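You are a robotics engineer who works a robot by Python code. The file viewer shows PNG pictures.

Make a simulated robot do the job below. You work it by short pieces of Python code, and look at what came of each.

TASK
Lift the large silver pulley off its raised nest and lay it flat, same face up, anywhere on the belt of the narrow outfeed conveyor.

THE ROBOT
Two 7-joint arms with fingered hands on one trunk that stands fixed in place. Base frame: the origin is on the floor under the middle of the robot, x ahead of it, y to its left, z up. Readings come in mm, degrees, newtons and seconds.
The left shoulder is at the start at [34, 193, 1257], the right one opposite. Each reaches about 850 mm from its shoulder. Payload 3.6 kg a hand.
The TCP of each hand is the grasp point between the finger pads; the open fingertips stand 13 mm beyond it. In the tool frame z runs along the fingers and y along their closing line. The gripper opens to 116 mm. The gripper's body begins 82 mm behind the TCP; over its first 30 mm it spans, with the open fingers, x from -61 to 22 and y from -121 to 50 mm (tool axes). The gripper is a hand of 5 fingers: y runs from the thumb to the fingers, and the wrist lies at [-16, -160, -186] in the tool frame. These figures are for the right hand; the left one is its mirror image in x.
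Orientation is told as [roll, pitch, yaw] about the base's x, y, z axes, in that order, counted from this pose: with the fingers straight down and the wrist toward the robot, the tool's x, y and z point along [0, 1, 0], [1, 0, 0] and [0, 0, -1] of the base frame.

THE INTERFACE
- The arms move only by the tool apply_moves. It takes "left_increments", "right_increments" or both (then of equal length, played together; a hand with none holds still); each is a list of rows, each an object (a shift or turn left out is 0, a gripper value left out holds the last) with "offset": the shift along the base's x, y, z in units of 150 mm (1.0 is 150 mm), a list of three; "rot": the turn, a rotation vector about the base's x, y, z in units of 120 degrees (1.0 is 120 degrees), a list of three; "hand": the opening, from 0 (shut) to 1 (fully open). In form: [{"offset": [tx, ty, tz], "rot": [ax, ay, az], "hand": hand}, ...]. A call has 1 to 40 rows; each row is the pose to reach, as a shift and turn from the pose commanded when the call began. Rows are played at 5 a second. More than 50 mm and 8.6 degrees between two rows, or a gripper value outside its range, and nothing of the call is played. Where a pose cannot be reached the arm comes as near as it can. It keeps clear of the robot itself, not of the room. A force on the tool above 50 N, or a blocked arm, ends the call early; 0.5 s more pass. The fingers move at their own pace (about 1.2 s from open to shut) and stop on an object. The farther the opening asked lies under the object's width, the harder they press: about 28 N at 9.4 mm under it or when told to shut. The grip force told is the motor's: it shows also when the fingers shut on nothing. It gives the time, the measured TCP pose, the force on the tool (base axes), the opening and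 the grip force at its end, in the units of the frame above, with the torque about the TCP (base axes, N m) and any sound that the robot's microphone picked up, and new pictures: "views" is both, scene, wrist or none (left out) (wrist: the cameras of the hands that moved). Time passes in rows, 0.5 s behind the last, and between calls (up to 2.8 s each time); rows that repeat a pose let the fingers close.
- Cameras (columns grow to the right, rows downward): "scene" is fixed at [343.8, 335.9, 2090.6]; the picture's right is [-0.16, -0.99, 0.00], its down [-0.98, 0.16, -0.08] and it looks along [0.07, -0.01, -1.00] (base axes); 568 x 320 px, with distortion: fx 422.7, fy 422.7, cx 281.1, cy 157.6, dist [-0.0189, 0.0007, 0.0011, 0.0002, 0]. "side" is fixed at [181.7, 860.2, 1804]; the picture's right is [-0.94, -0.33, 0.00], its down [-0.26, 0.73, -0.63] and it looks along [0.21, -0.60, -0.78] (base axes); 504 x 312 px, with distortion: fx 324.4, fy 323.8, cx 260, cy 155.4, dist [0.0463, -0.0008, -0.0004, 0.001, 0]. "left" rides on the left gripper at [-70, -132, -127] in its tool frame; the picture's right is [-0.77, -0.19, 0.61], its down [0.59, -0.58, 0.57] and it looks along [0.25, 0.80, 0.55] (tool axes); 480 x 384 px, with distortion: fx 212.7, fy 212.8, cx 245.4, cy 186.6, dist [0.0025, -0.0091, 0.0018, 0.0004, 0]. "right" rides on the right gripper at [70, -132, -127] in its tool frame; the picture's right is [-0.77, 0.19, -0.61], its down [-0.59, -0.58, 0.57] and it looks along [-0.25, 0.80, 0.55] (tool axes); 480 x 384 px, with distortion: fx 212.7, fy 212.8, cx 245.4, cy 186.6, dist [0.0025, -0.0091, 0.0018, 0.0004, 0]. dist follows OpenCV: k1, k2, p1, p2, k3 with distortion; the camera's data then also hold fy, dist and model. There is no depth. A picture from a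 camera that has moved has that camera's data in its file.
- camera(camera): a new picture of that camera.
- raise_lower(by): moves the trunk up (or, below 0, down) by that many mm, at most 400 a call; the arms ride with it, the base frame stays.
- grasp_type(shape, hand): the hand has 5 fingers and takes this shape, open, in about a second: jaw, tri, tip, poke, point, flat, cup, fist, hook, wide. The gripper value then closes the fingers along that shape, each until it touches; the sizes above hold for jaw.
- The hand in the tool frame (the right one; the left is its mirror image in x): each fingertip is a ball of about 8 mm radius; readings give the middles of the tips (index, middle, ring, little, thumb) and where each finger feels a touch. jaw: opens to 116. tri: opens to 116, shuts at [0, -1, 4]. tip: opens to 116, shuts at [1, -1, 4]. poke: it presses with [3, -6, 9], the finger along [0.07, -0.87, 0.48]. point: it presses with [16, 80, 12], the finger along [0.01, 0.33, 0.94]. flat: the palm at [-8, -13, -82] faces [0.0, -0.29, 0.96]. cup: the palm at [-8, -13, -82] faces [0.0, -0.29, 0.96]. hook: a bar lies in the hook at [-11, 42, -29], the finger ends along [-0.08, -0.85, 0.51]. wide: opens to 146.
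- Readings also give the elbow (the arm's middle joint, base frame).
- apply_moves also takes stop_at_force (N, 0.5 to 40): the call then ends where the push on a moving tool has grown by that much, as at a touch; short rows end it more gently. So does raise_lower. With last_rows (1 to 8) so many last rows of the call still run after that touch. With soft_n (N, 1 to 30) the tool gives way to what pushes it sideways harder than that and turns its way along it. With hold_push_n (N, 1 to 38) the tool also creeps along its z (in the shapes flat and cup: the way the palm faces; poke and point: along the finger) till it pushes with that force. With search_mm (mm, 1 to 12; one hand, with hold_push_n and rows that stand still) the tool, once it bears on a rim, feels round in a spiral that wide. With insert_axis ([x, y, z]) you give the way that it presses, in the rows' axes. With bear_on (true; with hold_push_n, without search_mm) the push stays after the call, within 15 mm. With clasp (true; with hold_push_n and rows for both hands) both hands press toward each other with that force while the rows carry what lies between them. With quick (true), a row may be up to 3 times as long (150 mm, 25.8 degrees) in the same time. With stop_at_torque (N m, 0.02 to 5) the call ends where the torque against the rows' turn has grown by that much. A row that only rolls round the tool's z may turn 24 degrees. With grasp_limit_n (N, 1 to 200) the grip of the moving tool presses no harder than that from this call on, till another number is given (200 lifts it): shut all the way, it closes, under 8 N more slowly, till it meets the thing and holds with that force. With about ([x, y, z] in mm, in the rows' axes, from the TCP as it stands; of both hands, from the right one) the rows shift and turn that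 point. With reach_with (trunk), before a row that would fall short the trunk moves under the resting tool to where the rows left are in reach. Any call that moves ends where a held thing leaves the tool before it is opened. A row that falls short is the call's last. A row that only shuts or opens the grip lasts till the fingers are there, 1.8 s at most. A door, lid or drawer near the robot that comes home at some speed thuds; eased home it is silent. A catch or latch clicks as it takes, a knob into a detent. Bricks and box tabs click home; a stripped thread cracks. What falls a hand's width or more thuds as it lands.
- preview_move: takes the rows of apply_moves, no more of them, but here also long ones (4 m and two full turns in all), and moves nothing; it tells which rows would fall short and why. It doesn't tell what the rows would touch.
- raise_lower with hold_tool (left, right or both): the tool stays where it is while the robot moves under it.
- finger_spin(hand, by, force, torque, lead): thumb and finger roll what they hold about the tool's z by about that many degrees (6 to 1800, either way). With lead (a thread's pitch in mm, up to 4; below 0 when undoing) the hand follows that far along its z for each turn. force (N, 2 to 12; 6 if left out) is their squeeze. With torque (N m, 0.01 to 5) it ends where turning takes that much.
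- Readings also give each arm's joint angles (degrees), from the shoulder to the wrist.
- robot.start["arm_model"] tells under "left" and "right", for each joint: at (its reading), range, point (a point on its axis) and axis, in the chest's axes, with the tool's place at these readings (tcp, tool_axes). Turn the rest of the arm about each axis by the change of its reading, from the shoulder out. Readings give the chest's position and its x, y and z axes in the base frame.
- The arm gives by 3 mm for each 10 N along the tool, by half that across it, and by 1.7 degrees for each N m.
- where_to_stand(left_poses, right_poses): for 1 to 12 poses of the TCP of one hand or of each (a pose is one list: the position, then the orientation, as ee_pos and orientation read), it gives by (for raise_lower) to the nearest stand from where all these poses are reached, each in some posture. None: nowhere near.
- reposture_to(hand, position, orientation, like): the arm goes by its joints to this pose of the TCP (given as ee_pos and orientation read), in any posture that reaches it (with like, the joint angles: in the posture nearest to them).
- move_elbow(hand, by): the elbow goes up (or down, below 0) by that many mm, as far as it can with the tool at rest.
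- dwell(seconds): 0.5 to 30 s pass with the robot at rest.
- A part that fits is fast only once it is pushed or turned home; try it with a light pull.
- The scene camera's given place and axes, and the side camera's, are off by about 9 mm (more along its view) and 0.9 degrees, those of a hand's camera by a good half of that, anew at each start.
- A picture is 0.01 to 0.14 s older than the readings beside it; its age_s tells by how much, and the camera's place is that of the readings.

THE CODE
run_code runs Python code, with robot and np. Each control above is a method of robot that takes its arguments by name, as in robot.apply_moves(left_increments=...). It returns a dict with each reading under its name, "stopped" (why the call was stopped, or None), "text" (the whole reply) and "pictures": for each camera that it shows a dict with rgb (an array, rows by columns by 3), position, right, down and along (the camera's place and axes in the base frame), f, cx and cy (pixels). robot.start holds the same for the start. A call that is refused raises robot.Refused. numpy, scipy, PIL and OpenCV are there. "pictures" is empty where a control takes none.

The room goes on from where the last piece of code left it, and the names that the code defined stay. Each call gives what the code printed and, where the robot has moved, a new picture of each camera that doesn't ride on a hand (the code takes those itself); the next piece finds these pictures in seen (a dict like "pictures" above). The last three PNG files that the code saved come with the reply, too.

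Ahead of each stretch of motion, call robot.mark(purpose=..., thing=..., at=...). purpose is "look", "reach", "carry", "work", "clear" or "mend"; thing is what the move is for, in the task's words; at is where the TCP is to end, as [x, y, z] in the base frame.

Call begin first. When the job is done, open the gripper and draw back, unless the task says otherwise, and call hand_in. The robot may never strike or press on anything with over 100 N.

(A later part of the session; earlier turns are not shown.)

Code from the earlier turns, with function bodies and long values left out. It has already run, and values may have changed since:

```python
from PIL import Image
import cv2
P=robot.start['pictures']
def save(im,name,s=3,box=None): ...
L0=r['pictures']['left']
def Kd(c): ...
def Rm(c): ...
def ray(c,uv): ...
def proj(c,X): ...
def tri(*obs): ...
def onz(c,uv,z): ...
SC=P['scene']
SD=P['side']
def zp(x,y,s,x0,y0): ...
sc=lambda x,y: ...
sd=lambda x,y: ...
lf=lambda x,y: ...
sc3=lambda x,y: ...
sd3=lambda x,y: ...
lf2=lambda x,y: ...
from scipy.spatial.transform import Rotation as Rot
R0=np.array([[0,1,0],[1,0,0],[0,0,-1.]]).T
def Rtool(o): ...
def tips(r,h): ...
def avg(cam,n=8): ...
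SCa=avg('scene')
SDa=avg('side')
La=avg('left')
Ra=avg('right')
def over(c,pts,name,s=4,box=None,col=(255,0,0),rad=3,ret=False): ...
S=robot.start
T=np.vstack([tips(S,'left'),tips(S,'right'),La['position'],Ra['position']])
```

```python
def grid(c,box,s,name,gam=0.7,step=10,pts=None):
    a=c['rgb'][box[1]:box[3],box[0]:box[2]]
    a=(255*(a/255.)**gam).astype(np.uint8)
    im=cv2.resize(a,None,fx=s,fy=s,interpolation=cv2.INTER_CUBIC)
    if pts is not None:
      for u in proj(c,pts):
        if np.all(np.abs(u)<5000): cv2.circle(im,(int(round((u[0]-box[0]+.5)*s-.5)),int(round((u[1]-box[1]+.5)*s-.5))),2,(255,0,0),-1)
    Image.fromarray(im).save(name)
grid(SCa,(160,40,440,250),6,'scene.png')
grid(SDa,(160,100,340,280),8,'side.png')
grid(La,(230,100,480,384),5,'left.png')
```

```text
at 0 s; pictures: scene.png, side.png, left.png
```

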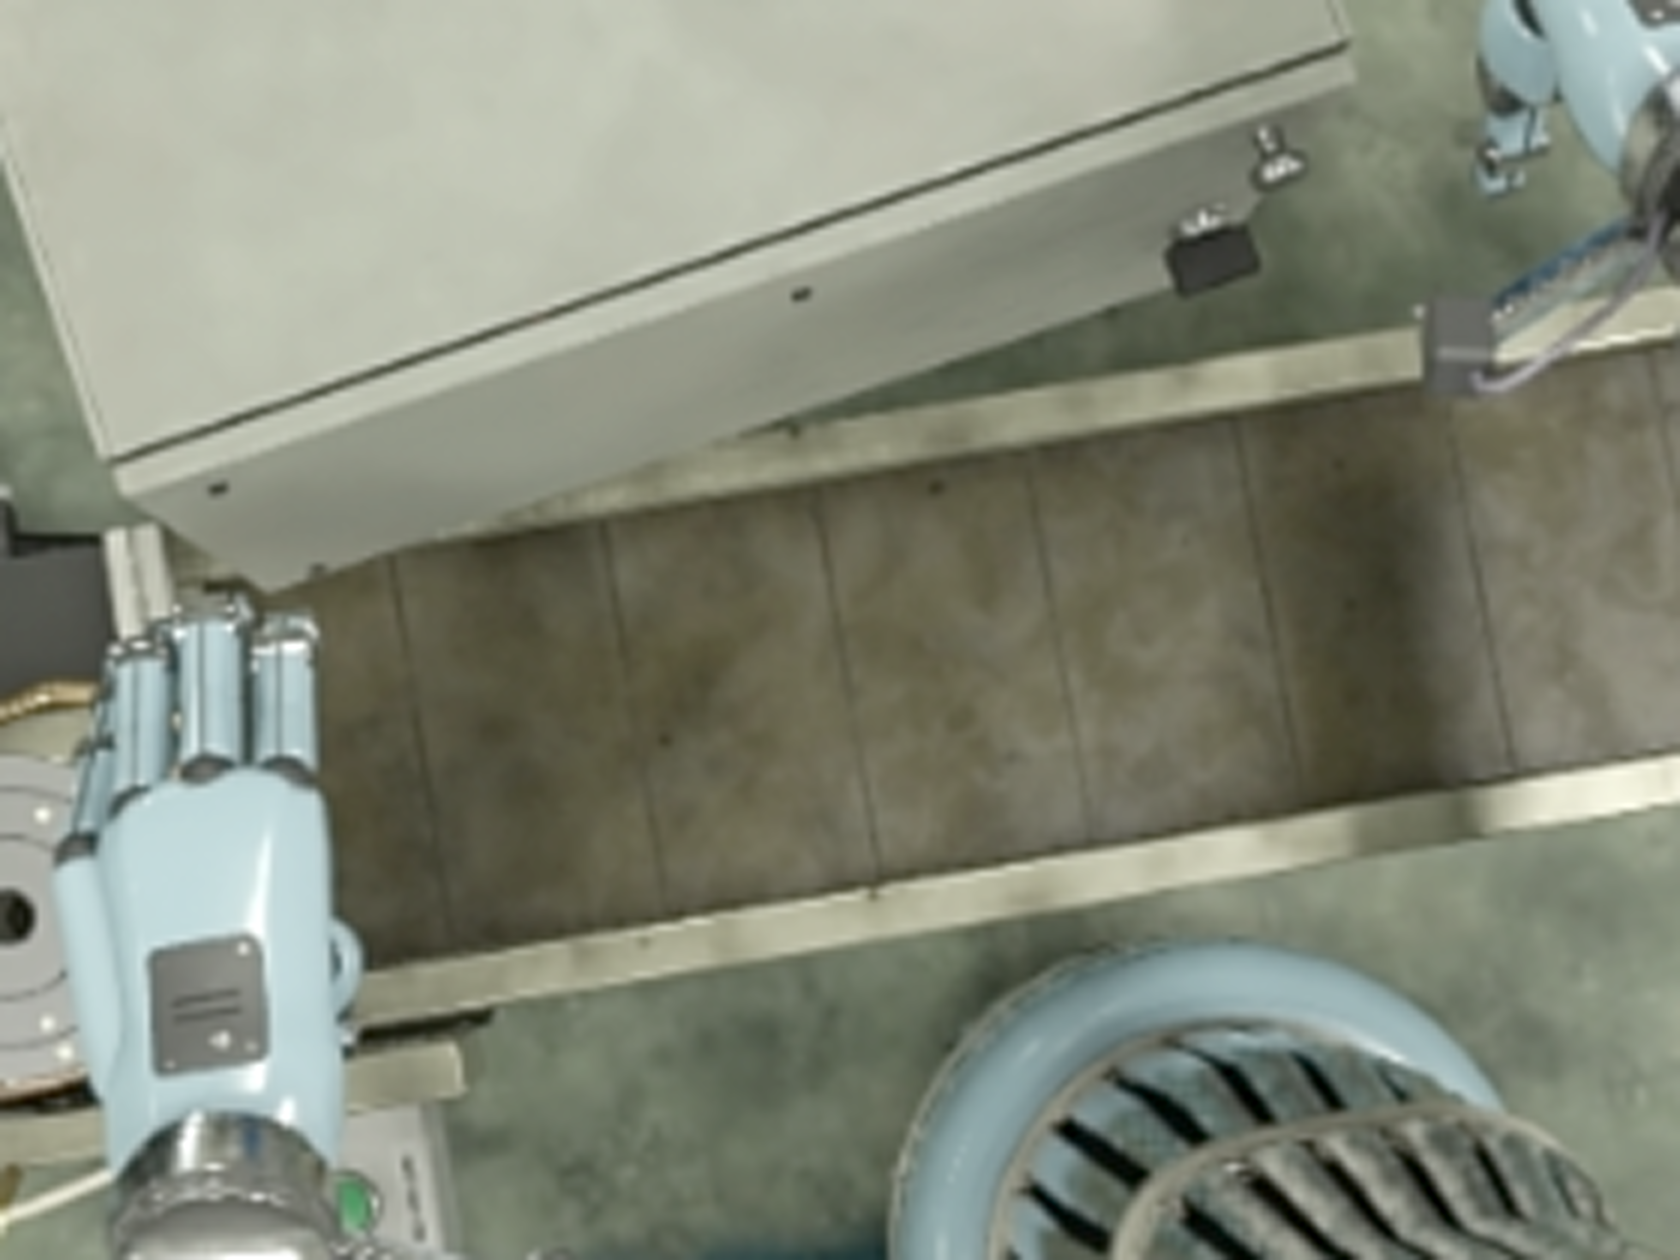

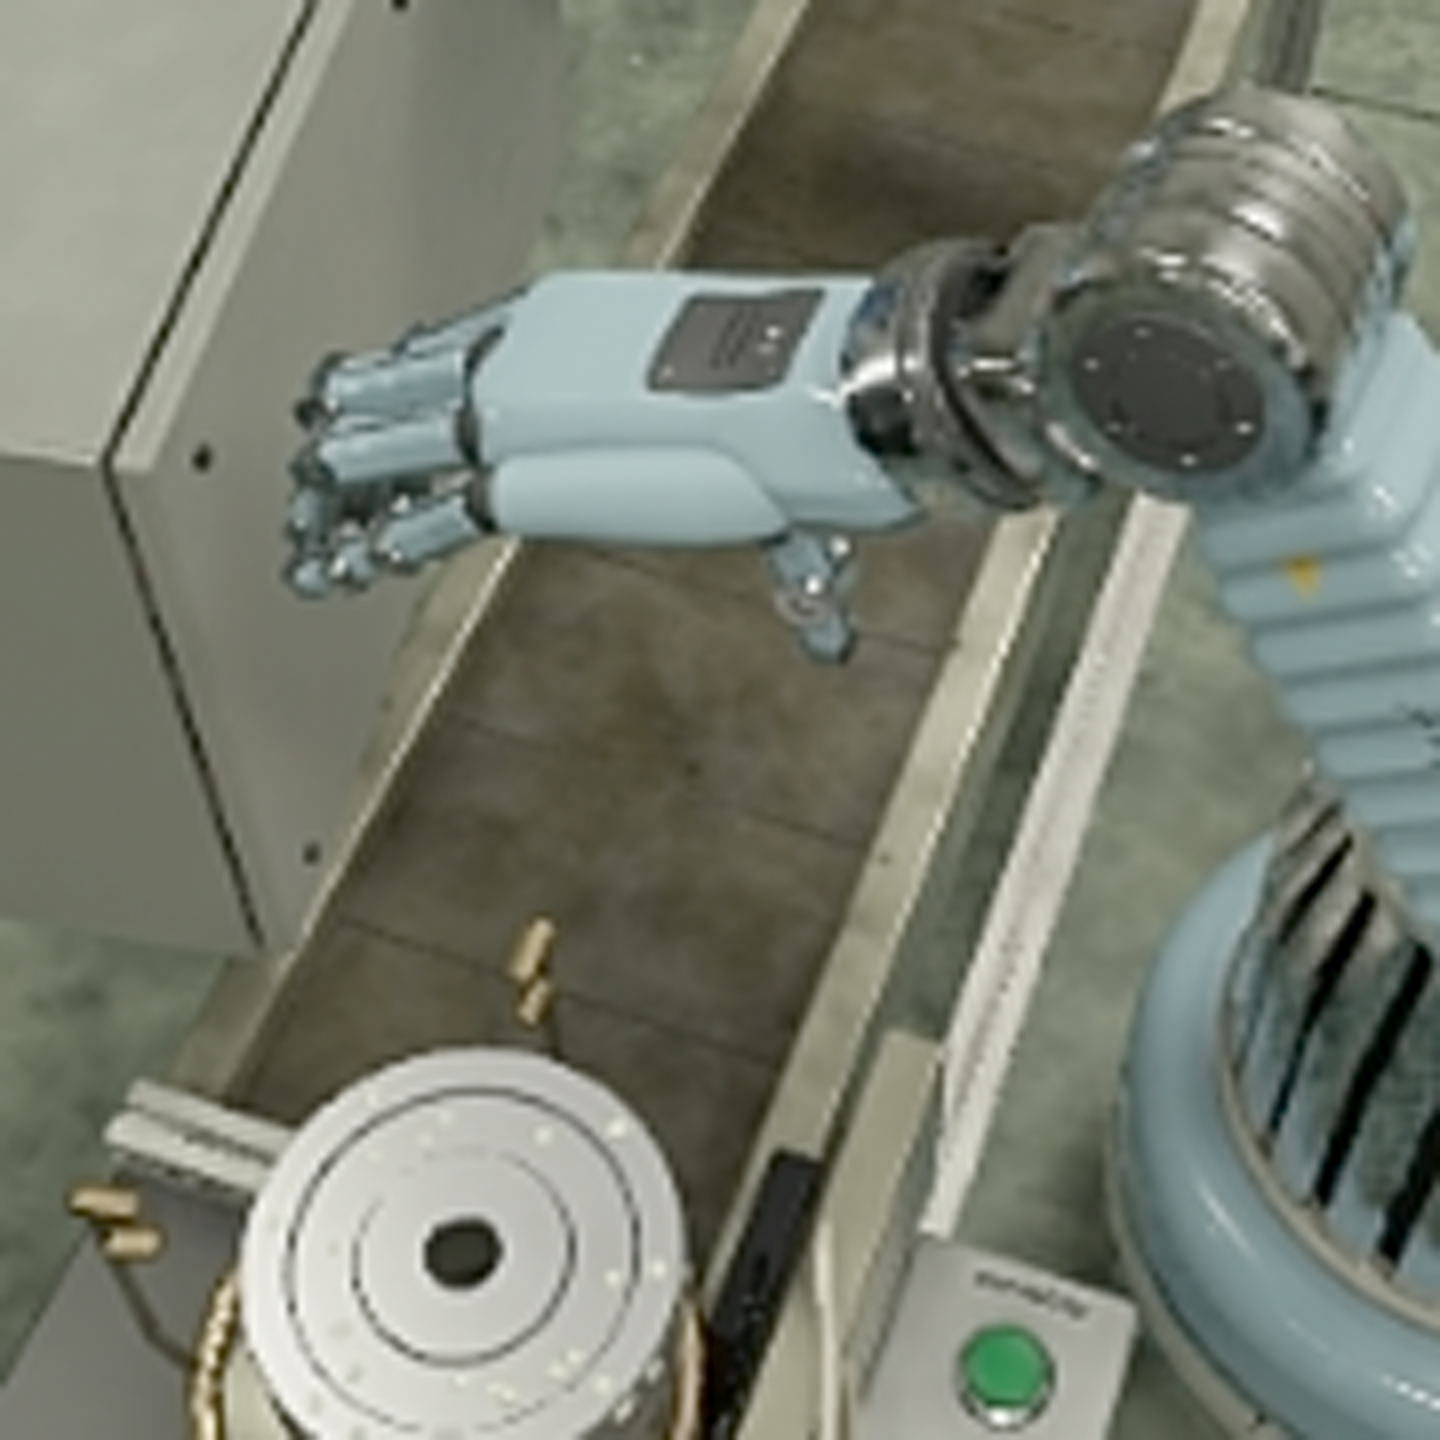

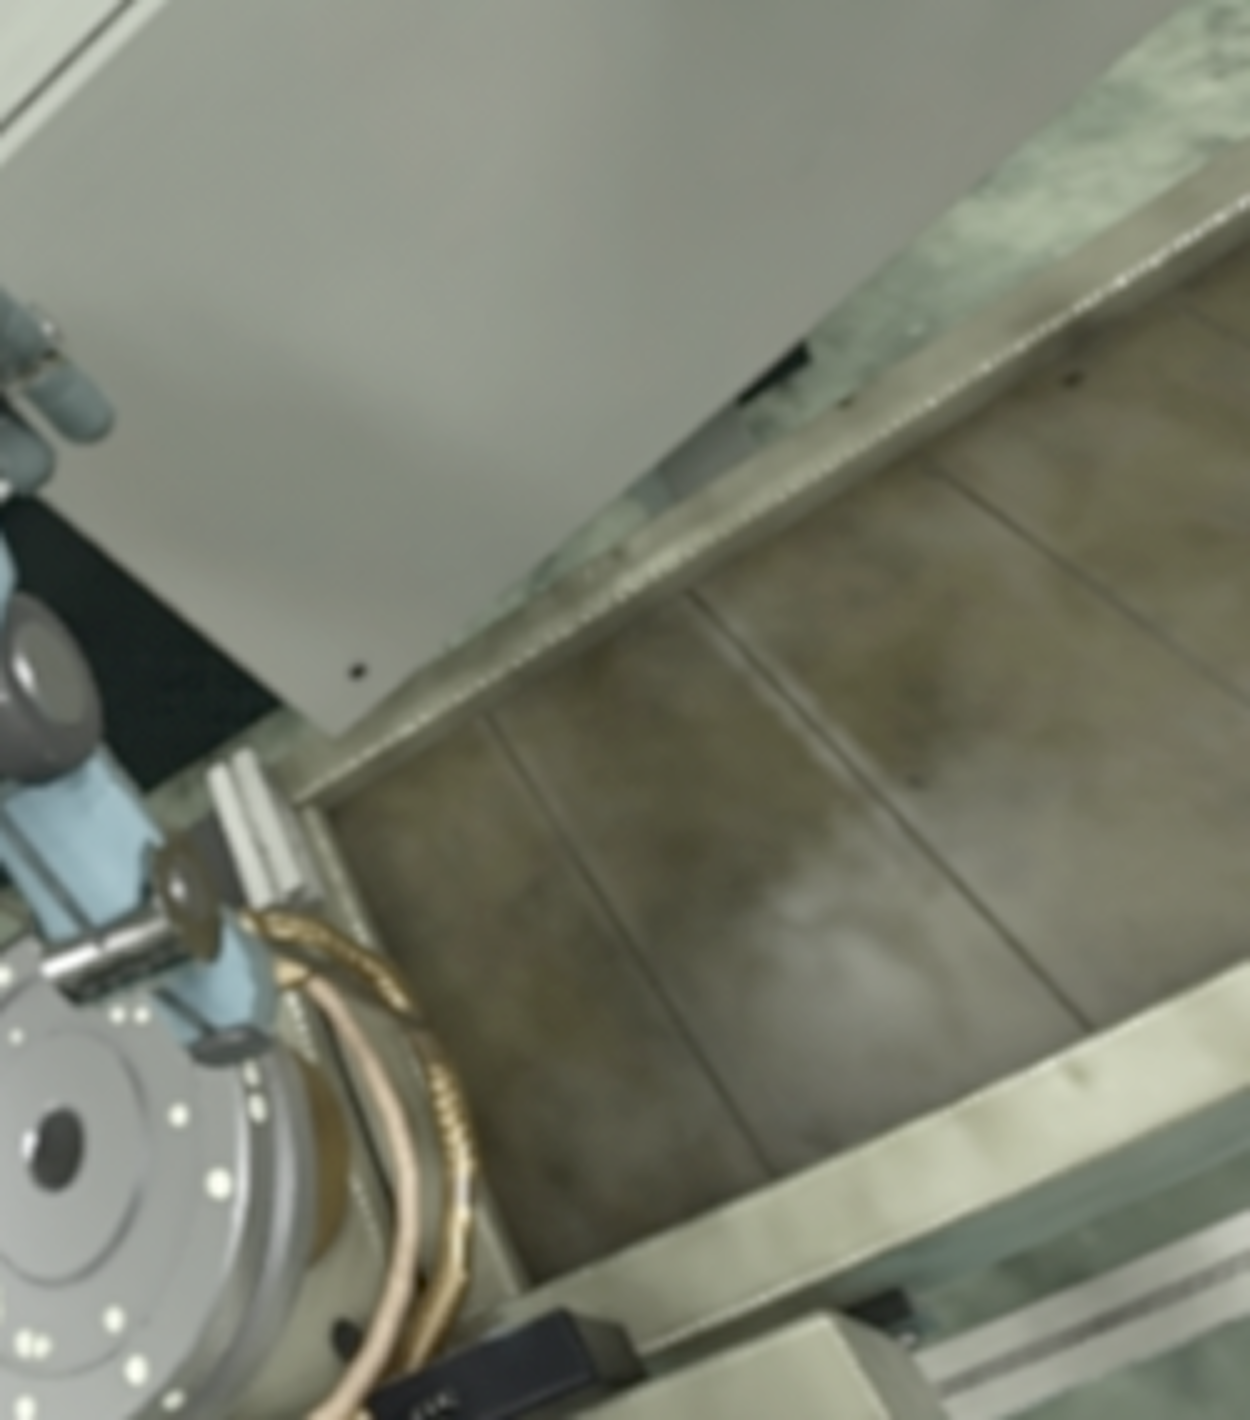

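```python
from scipy.optimize import least_squares
CAM={'sc':SCa,'sd':SDa,'l0':La,'r0':Ra}
GRP={'sc':'sc','sd':'sd','l0':'l','r0':'r'}
a8=lambda x,y:('sc',zp(x,y,8,100,110)); a6=lambda x,y:('sc',zp(x,y,6,160,40)); a3=lambda x,y:('sc',zp(x,y,3,0,0))
b9=lambda x,y:('sd',zp(x,y,9,150,200)); b8=lambda x,y:('sd',zp(x,y,8,160,100)); b7=lambda x,y:('sd',zp(x,y,7,170,0)); b3=lambda x,y:('sd',zp(x,y,3,0,0))
c6=lambda x,y:('l0',zp(x,y,6,170,230)); c5=lambda x,y:('l0',zp(x,y,5,230,100)); c2=lambda x,y:('l0',zp(x,y,2,0,0))
d2=lambda x,y:('r0',zp(x-960,y,2,0,0))
F={
'bore':[a8(491,662),b9(610,510),c6(426,598)],
'nzA1':[a8(330,347),b9(208,453),c6(256,265)],
'nzA2':[a8(368,374),b9(240,497),c6(322,297)],
'nzB1':[a8(185,703),c6(125,710)],
'btn':[a6(355,1203),b9(1220,638)],
'scr1':[a6(218,488),b8(203,458)],
'scr2':[a6(318,570),b8(311,853),c5(358,671)],
'scr3':[a6(801,294),b7(280,700),c2(686,106)],
'cab1':[a3(456,123),b3(308,445)],
'cabbot':[a6(268,592),c5(335,738)],
'cabR':[a6(1355,77),d2(1354,462)],
'knob':[a6(1280,168),b7(415,438),d2(1243,503)],
'prof1':[a6(117,531),b8(112,1130),c5(219,771)],
'prof2':[a6(148,526),b8(137,1090),c5(243,755)],
'light':[a8(463,1077),b9(1002,880)],
'plate':[a8(265,437),b9(215,900)],
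'belt1':[a6(665,739),b8(692,768),c5(915,780)],
'belt2':[a6(936,487),c5(1072,379)],
'rail1':[a6(645,941),b8(884,860),c5(1078,1073)],
'rail2':[a6(794,429),c5(846,402)],
'rail3':[a6(873,893),b8(957,643)],
'bar':[a6(458,1043),b8(893,1035),c5(830,1315)],
'estop':[b3(120,268),d2(1266,57)],
'glamp':[b3(141,309),d2(1265,116)],
'ylamp':[b3(254,254),d2(1324,185)],
'key1':[b3(161,203),d2(1332,86),c2(503,96)],
'key2':[b3(369,105),d2(1463,233)],
'key3':[b3(386,154),d2(1434,270)],
}
TL=tips(S,'left');TR=tips(S,'right')
KN=[(TL[4],b8(828,641),1.),(TR[4],b7(506,314),1.),(TR[0],b7(217,263),1.5),(TL[0],c5(88,412),1.5),(TL[1],c5(25,462),2),(TL[4],c5(238,1015),3),
    (TR[4],a6(1497,178),1.5),(TR[0],d2(1457,372),1.5),(TR[1],d2(1482,390),1.5),(TR[4],d2(1404,622),3)]
def adj(c,p):
    d=dict(c); R=Rm(c); d['position']=np.array(c['position'])+R.T@p[:3]
    R2=Rot.from_rotvec(np.radians(p[3:])).as_matrix()@R
    d['right'],d['down'],d['along']=R2; return d
G=['sc','sd','l','r']
SIG={'sc':[5,5,8,.55,.55,.55],'sd':[5,5,8,.55,.55,.55],'l':[3,3,4,.35,.35,.35],'r':[3,3,4,.35,.35,.35]}
def BA(extra=None,nx=0,x0e=[]):
    names=list(F)
    X0=np.array([tri(*[(CAM[k],uv) for k,uv in F[n]])[0] for n in names])
    def cams(x): return {k:adj(CAM[k],x[6*G.index(GRP[k]):][:6]) for k in CAM}
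    def res(x):
        C=cams(x); X=x[24:24+3*len(names)].reshape(-1,3); r=[x[:24]/np.concatenate([SIG[g] for g in G])]
        for n,Xn in zip(names,X):
            for k,uv in F[n]: r.append((proj(C[k],Xn)[0]-uv)/.4)
        for Xn,(k,uv),s in KN: r.append((proj(C[k],Xn)[0]-uv)/s)
        if extra: r.append(extra(C,x[24+3*len(names):],dict(zip(names,X))))
        return np.concatenate(r)
    s=least_squares(res,np.concatenate([np.zeros(24),X0.ravel(),x0e]),loss='soft_l1',f_scale=1.5,x_scale='jac')
    C=cams(s.x); X=dict(zip(names,s.x[24:24+3*len(names)].reshape(-1,3)))
    cov=np.linalg.inv(s.jac.T@s.jac); sg=np.sqrt(np.diag(cov))
    print(s.x[:24].reshape(4,6).round(2),s.cost)
    for i,n in enumerate(names): print(n,X[n].round(1),sg[24+3*i:27+3*i].round(1),[np.linalg.norm(proj(C[k],X[n])[0]-uv).round(1) for k,uv in F[n]])
    print([ (k,(proj(C[k],Xn)[0]-uv).round(1).tolist()) for Xn,(k,uv),_ in KN])
    return C,X,s.x,sg
np.set_printoptions(suppress=True,legacy='1.25') if np.__version__>='2' else np.set_printoptions(suppress=True)
C,X,xs,sg=BA()
```

```text
[[ 0.12  2.85 12.55  0.4  -0.76 -0.17]
 [ 0.57 -0.79 -6.69 -0.   -0.04  0.31]
 [-3.59 -0.79 -3.75  0.13 -0.02 -0.38]
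 [ 1.13 -0.66  3.14 -0.03 -0.16 -0.33]] 19.41318495958827
bore [ 374.4  610.5 1053.6] [1.9 2.  2.4] [0.2, 0.2, 0.2]
nzA1 [ 473.8  638.4 1075.6] [2.  2.  2.4] [0.2, 0.1, 0.2]
nzA2 [ 470.8  636.7 1047.6] [2.2 2.1 2.6] [1.2, 0.4, 0.4]
nzB1 [ 377.3  696.2 1073.9] [2.1 2.6 2.8] [0.0, 0.0]
btn [220.4 520.  866.7] [2.3 2.3 4.9] [0.1, 0.2]
scr1 [ 501.   474.  1220.7] [1.8 1.5 2.5] [0.1, 0.1]
scr2 [501.4 473.7 993.5] [2.1 1.6 2.9] [0.1, 0.3, 0.1]
scr3 [ 535.9  266.9 1214.3] [1.7 1.1 1.8] [0.2, 0.1, 0.1]
cab1 [ 670.9  532.  1248.9] [2.4 1.7 2.6] [0.2, 0.2]
cabbot [498.8 500.5 967.9] [2.4 1.9 3.6] [0.1, 0.1]
cabR [ 571.3   71.9 1246. ] [2.3 1.4 2.9] [0.2, 0.1]
knob [ 551.    95.5 1218.5] [1.7 1.3 2.4] [0.1, 0.1, 0.0]
prof1 [542.9 569.3 930.7] [2.5 2.1 3.3] [0.1, 0.1, 0.2]
prof2 [541.6 554.1 933.2] [2.5 2.  3.4] [0.4, 0.3, 0.2]
light [ 250.   650.6 1009. ] [2.1 2.3 3.6] [0.0, 0.0]
plate [466.2 708.3 928.6] [2.6 2.6 4.4] [0.3, 0.3]
belt1 [410.3 338.9 897.7] [2.1 1.7 4.1] [0.2, 0.2, 0.1]
belt2 [505.5 193.9 898.5] [2.4 1.9 4.2] [0.0, 0.0]
rail1 [319.7 363.6 915.6] [1.9 1.7 4.2] [0.1, 0.1, 0.0]
rail2 [540.9 255.5 912.6] [2.5 1.7 4.1] [0.3, 0.2]
rail3 [323.4 257.3 918.7] [1.9 2.  4.5] [0.0, 0.0]
bar [290.3 451.6 953.4] [1.8 1.7 3.7] [0.3, 0.6, 0.2]
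estop [1032.6  364.5 1183.5] [4.6 2.  2.9] [0.1, 0.1]
glamp [1061.9  353.5 1112.9] [5.  2.1 3.3] [0.2, 0.2]
ylamp [1015.4  237.9 1112. ] [4.7 2.  3.2] [0.0, 0.0]
key1 [1036.9  288.2 1207.2] [4.6 1.9 2.7] [0.3, 0.1, 0.1]
key2 [ 947.2   67.5 1209.4] [4.5 2.3 2.7] [0.3, 0.2]
key3 [ 949.1   66.1 1149.2] [4.7 2.4 3.2] [0.4, 0.2]
[('sd', [0.7, -0.3]), ('sd', [0.4, -0.1]), ('sd', [1.4, 0.8]), ('l0', [-0.7, 0.9]), ('l0', [-0.2, 0.1]), ('l0', [-4.4, -2.6]), ('sc', [-0.4, -0.6]), ('r0', [-0.2, 0.3]), ('r0', [-0.1, 0.9]), ('r0', [2.6, -0.9])]
at 0 s; pictures: none, as the robot has not moved
```

```python
def circ(c,r,z,n=72): 
    t=np.linspace(0,2*np.pi,n,endpoint=False); return np.c_[c[0]+r*np.cos(t),c[1]+r*np.sin(t),np.full(n,z)]
b=X['bore']
for nm,k,pts in [('scene','sc',[a8(272,670),a8(490,446),a8(490,881),a8(337,510),a8(337,818)]),('side','sd',[b9(360,530),b9(862,510),b9(620,280),b9(600,765)]),('left','l0',[c6(238,650),c6(658,600),c6(330,400)])]:
    print(nm,[np.linalg.norm((onz(C[k],uv,b[2])-b)[:2]).round(1) for _,uv in pts])
pts=np.vstack([circ(b,65.5,b[2]),circ(b,65.5,b[2]-25)])
grid(C['sc'],(110,140,220,250),10,'scene.png',1,pts=circ(b,65.5,b[2]))
grid(C['sd'],(165,210,275,312),12,'side.png',.7,pts=pts)
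grid(C['l0'],(190,265,340,384),9,'left.png',.8,pts=pts)
for n,uv in [('nzC1',b9(688,168)),('nzC2',b9(692,227))]: print(n,onz(C['sd'],uv[1],1075 if n=='nzC1' else 1047))
print(tri((C['sc'],a8(340,868)[1]),(C['sd'],b9(703,860)[1])))
print('box',tri((C['sc'],a8(315,865)[1]),(C['sd'],b9(698,890)[1])),tri((C['sc'],a8(330,955)[1]),(C['sd'],b9(790,915)[1])))
print('black',tri((C['l0'],c5(565,1312)[1]),(C['sd'],b8(820,1160)[1])))
```

```text
scene [66.3, 65.5, 65.2, 66.3, 65.1]
side [65.9, 66.6, 66.5, 64.8]
left [65.2, 67.3, 65.0]
nzC1 [ 389.3  520.5 1075. ]
nzC2 [ 388.8  524.3 1047. ]
(array([ 321.6,  675. , 1022.4]), [0.9, 0.9])
box (array([ 322. ,  682.2, 1021. ]), [1.0, 1.0]) (array([ 295.6,  680.6, 1025.9]), [0.5, 0.5])
black (array([302.2, 510.9, 969.8]), [6.9, 6.9])
at 0 s; pictures: scene.png, side.png, left.png
```

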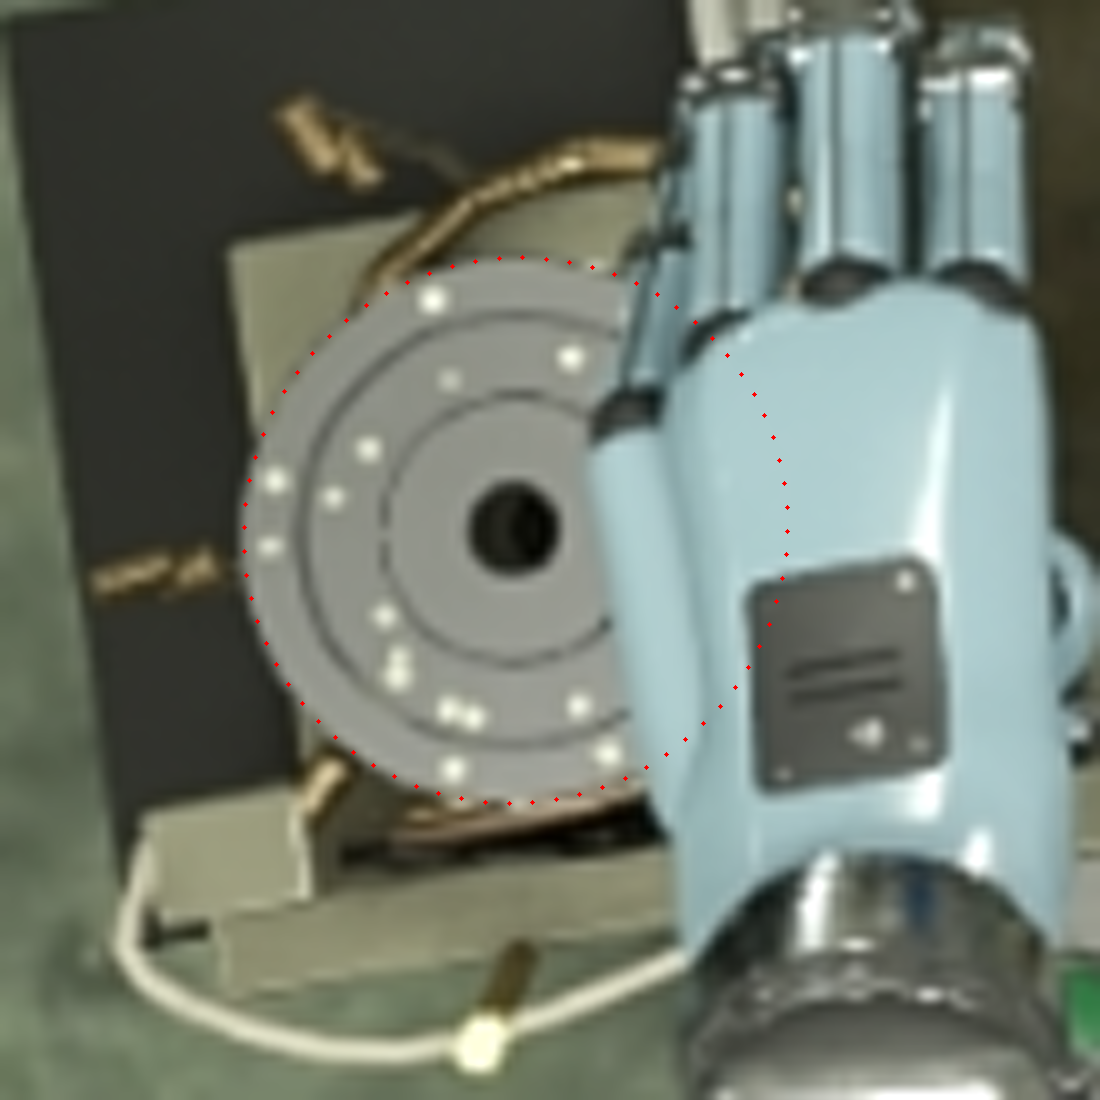

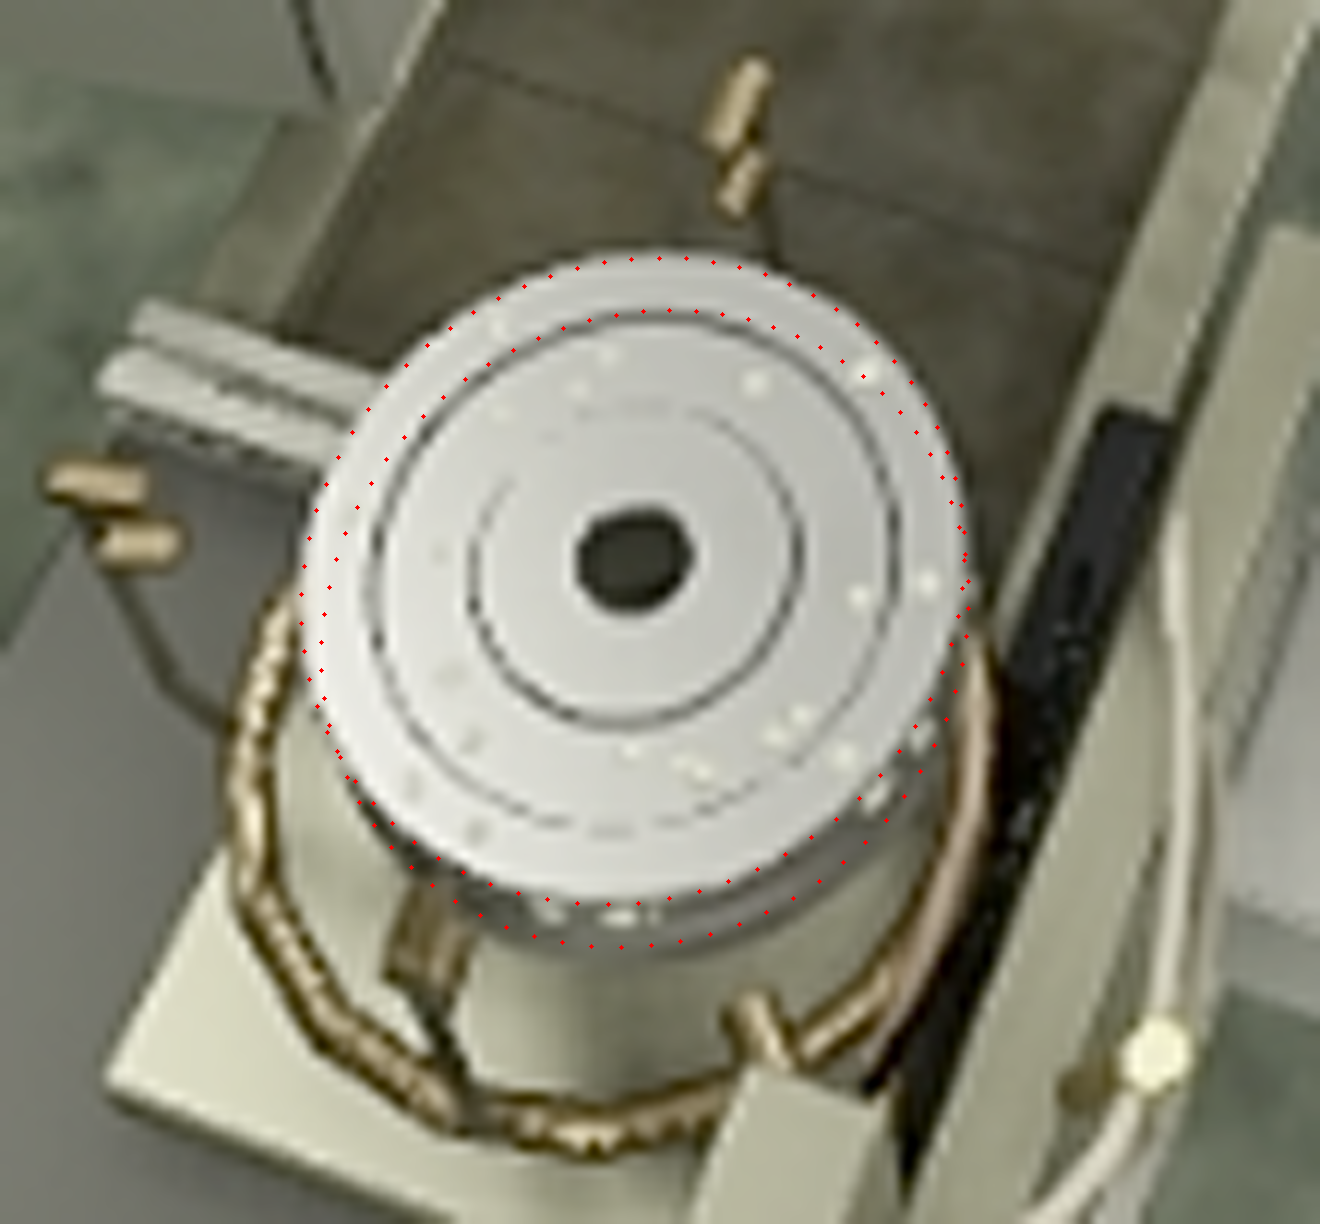

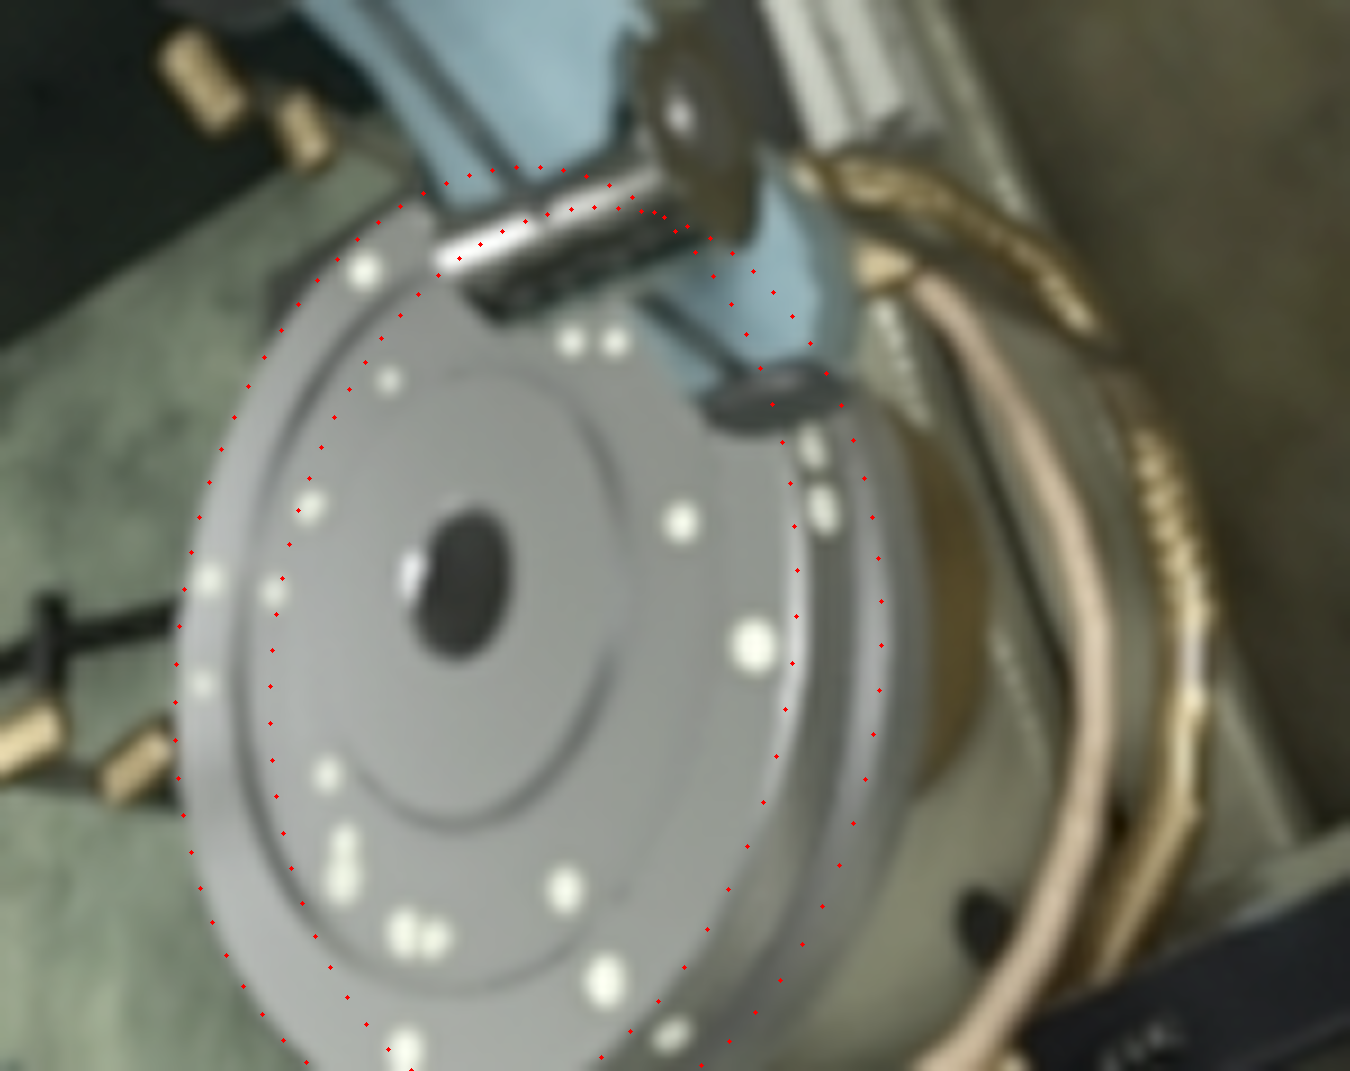

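```python
from scipy.interpolate import CubicSpline, PchipInterpolator
cmd={'p':np.array(S['left_ee_pos'],float),'R':Rot.from_euler('xyz',S['left_orientation'],degrees=True)}
def row(p,o,hand=None,base=None):
    base=base or cmd
    Rr=Rot.from_euler('xyz',o,degrees=True)
    d={'offset':((np.array(p)-base['p'])/150).tolist(),'rot':((Rr*base['R'].inv()).as_rotvec(degrees=True)/120).tolist()}
    if hand is not None: d['hand']=hand
    return d
for yaw,yaw2 in [(44,44),(44,25),(44,10),(-30,-10)]:
    rows=[row([374,610,1120],[0,0,yaw]),row([374,610,1035],[0,0,yaw]),row([374,610,1125],[0,0,yaw]),row([380,440,1125],[0,0,(yaw+yaw2)/2]),row([415,320,1030],[0,0,yaw2]),row([415,320,917],[0,0,yaw2])]
    r=robot.preview_move(left_increments=rows); print(yaw,yaw2,r['text'])
print('post foot',onz(C['sd'],b3(1260,780)[1],0))
for nm,pp in [('near rail inner',[(445,957),(873,885),(1510,775)]),('far rail inner',[(605,520),(1030,447),(1400,392)])]:
    print(nm,[onz(C['sc'],a6(*p)[1],916) for p in pp])
# rim profile in left camera
for z in range(1010,1056,5): 
    u=proj(C['l0'],circ(b,66,z,360)); print(z,((u[:,0].max()-190+.5)*9-.5).round())
# copper tube and brass ring
print(tri((C['l0'],c6(745,915)[1]),(C['sd'],b9(868,590)[1])))
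```

```text
44 44 every row is in reach
left fingertips at the last pose, as now bent (base frame): [[469.0, 359.0, 912.0], [455.0, 372.0, 912.0], [443.0, 385.0, 917.0], [432.0, 397.0, 937.0], [367.0, 273.0, 913.0]]
44 25 every row is in reach
left fingertips at the last pose, as now bent (base frame): [[479.0, 339.0, 912.0], [470.0, 356.0, 912.0], [463.0, 373.0, 917.0], [456.0, 387.0, 937.0], [354.0, 291.0, 913.0]]
44 10 every row is in reach
left fingertips at the last pose, as now bent (base frame): [[481.0, 322.0, 912.0], [478.0, 341.0, 912.0], [475.0, 358.0, 917.0], [472.0, 374.0, 937.0], [349.0, 308.0, 913.0]]
-30 -10 every row is in reach
left fingertips at the last pose, as now bent (base frame): [[478.0, 299.0, 912.0], [482.0, 318.0, 912.0], [485.0, 335.0, 917.0], [488.0, 351.0, 937.0], [349.0, 331.0, 913.0]]
post foot [-435.3 -114.1    0. ]
near rail inner [array([327.5, 454.4, 916. ]), array([327. , 256.4, 916. ]), array([327.5, -42.1, 916. ])]
far rail inner [array([513.3, 349.6, 916. ]), array([514.3, 149.9, 916. ]), array([511.4, -25.1, 916. ])]
1010 942.0
1015 927.0
1020 911.0
1025 896.0
1030 879.0
1035 863.0
1040 846.0
1045 829.0
1050 812.0
1055 794.0
(array([311. , 584. , 984.5]), [2.8, 2.8])
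at 0 s; pictures: scene, side
```

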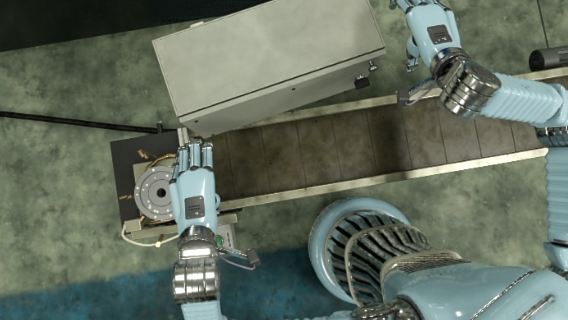

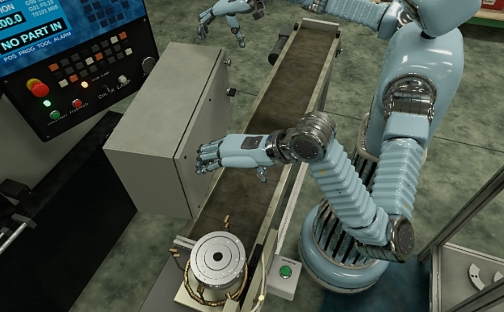

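```python
def path(wps,n,hand=None):
    """wps: list of (pos, rpy) after the commanded pose; smooth spline with eased timing"""
    Pp=np.array([np.r_[cmd['p'],cmd['R'].as_euler('xyz',degrees=True)]]+[np.r_[p,o] for p,o in wps],float)
    d=np.r_[0,np.cumsum(np.linalg.norm(np.diff(Pp,axis=0)*[1,1,1,3,3,3],axis=1))]
    f=PchipInterpolator(d/d[-1],Pp)
    t=np.arange(1,n+1)/n; s=.5-.5*np.cos(np.pi*t)
    return f(s)
def go(Q,hand=None,**kw):
    hs=hand if isinstance(hand,(list,np.ndarray)) else [hand]*len(Q)
    rows=[row(q[:3],q[3:],None if h is None else float(h)) for q,h in zip(Q,hs)]
    r=robot.apply_moves(left_increments=rows,**kw)
    if r['stopped']: cmd['p']=np.array(r['left_ee_pos'],float); cmd['R']=Rot.from_euler('xyz',r['left_orientation'],degrees=True)
    else: cmd['p']=np.array(Q[-1][:3],float); cmd['R']=Rot.from_euler('xyz',Q[-1][3:],degrees=True)
    print('\n'.join(l for l in r['text'].split('\n') if not l.startswith('right'))); return r
YAW=44
Rt=Rtool([0,0,YAW])
gp=b-Rt@np.array([4,0,0]); print(gp)
robot.mark(purpose='reach',thing='large silver pulley',at=[float(gp[0]),float(gp[1]),1034.])
r=robot.grasp_type(shape='wide',hand='left'); print(r['left_fingertips'],r['left_grip_width'],r['left_ee_pos'])
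Q=path([([376,560,1175],[0,0,30]),([gp[0],gp[1],1105],[0,0,YAW])],11)
print(Q.round(1))
r1=go(Q)
L1=avg('left',6);SC1=avg('scene',6);SD1=avg('side',6)
L1a=adj(L1,xs[12:18]);SC1a=adj(SC1,xs[0:6]);SD1a=adj(SD1,xs[6:12])
pts=np.vstack([circ(b,66,b[2]),tips(r1,'left'),b])
grid(L1a,(0,0,480,384),3,'left.png',.8,pts=pts)
grid(SC1a,(90,110,250,270),7,'scene.png',1,pts=pts)
grid(SD1a,(150,170,330,312),8,'side.png',.8,pts=pts)
```

```text
[ 377.1465434   607.60595359 1053.55602248]
[[-8.8, 80.1, -4.6], [10.7, 80.3, -5.4], [28.2, 80.6, -10.0], [44.1, 73.2, -28.3], [0.2, -80.1, -3.1]] 144.9 [376.8, 465.5, 1214.5]
[[ 376.5  469.5 1214.7   -0.1    0.     1.2]
 [ 376.4  480.2 1213.5   -0.1    0.     4.7]
 [ 376.2  496.5 1209.7   -0.1    0.    10. ]
 [ 376.1  516.3 1202.    -0.     0.    16.3]
 [ 376.   537.3 1190.6   -0.     0.    23. ]
 [ 376.   557.4 1176.9   -0.     0.    29.2]
 [ 376.1  575.1 1160.2    0.     0.    34.5]
 [ 376.5  589.3 1139.9    0.     0.    38.8]
 [ 376.8  599.5 1121.6    0.     0.    41.7]
 [ 377.1  605.6 1109.3    0.     0.    43.4]
 [ 377.1  607.6 1105.     0.     0.    44. ]]
clock: 4.2
left_ee_pos: [377.2, 605.4, 1106.0]
left_orientation: [-0.1, 0.0, 43.9]
left_ft_force: [-0.7, 0.5, 0.5]
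left_ft_torque: [-0.02, 0.01, 0.0]
left_grip_width: 144.8
left_finger_force: 0.2
left_shape: wide
left_fingertips: [[-8.8, 80.1, -4.6], [10.7, 80.3, -5.4], [28.2, 80.6, -10.0], [44.5, 77.5, -31.8], [0.2, -80.1, -3.1]]
left_joint angles: [-11.2, 63.5, 44.0, 112.3, 42.4, -86.6, 35.5]
left_elbow: [6.5, 480.7, 1138.5]
left joints allow a turn about the tool's z of: [90.0, -60.0]
trunk travel left (down, up): [-450.0, 312.0]
chest position: [15.1, 0.5, 1257.7]
chest axes: [[0.9987, 0.0, -0.0511], [0.0, 1.0, -0.0005], [0.0511, 0.0005, 0.9987]]
at 4 s; pictures: scene, side, left.png, scene.png, side.png
```

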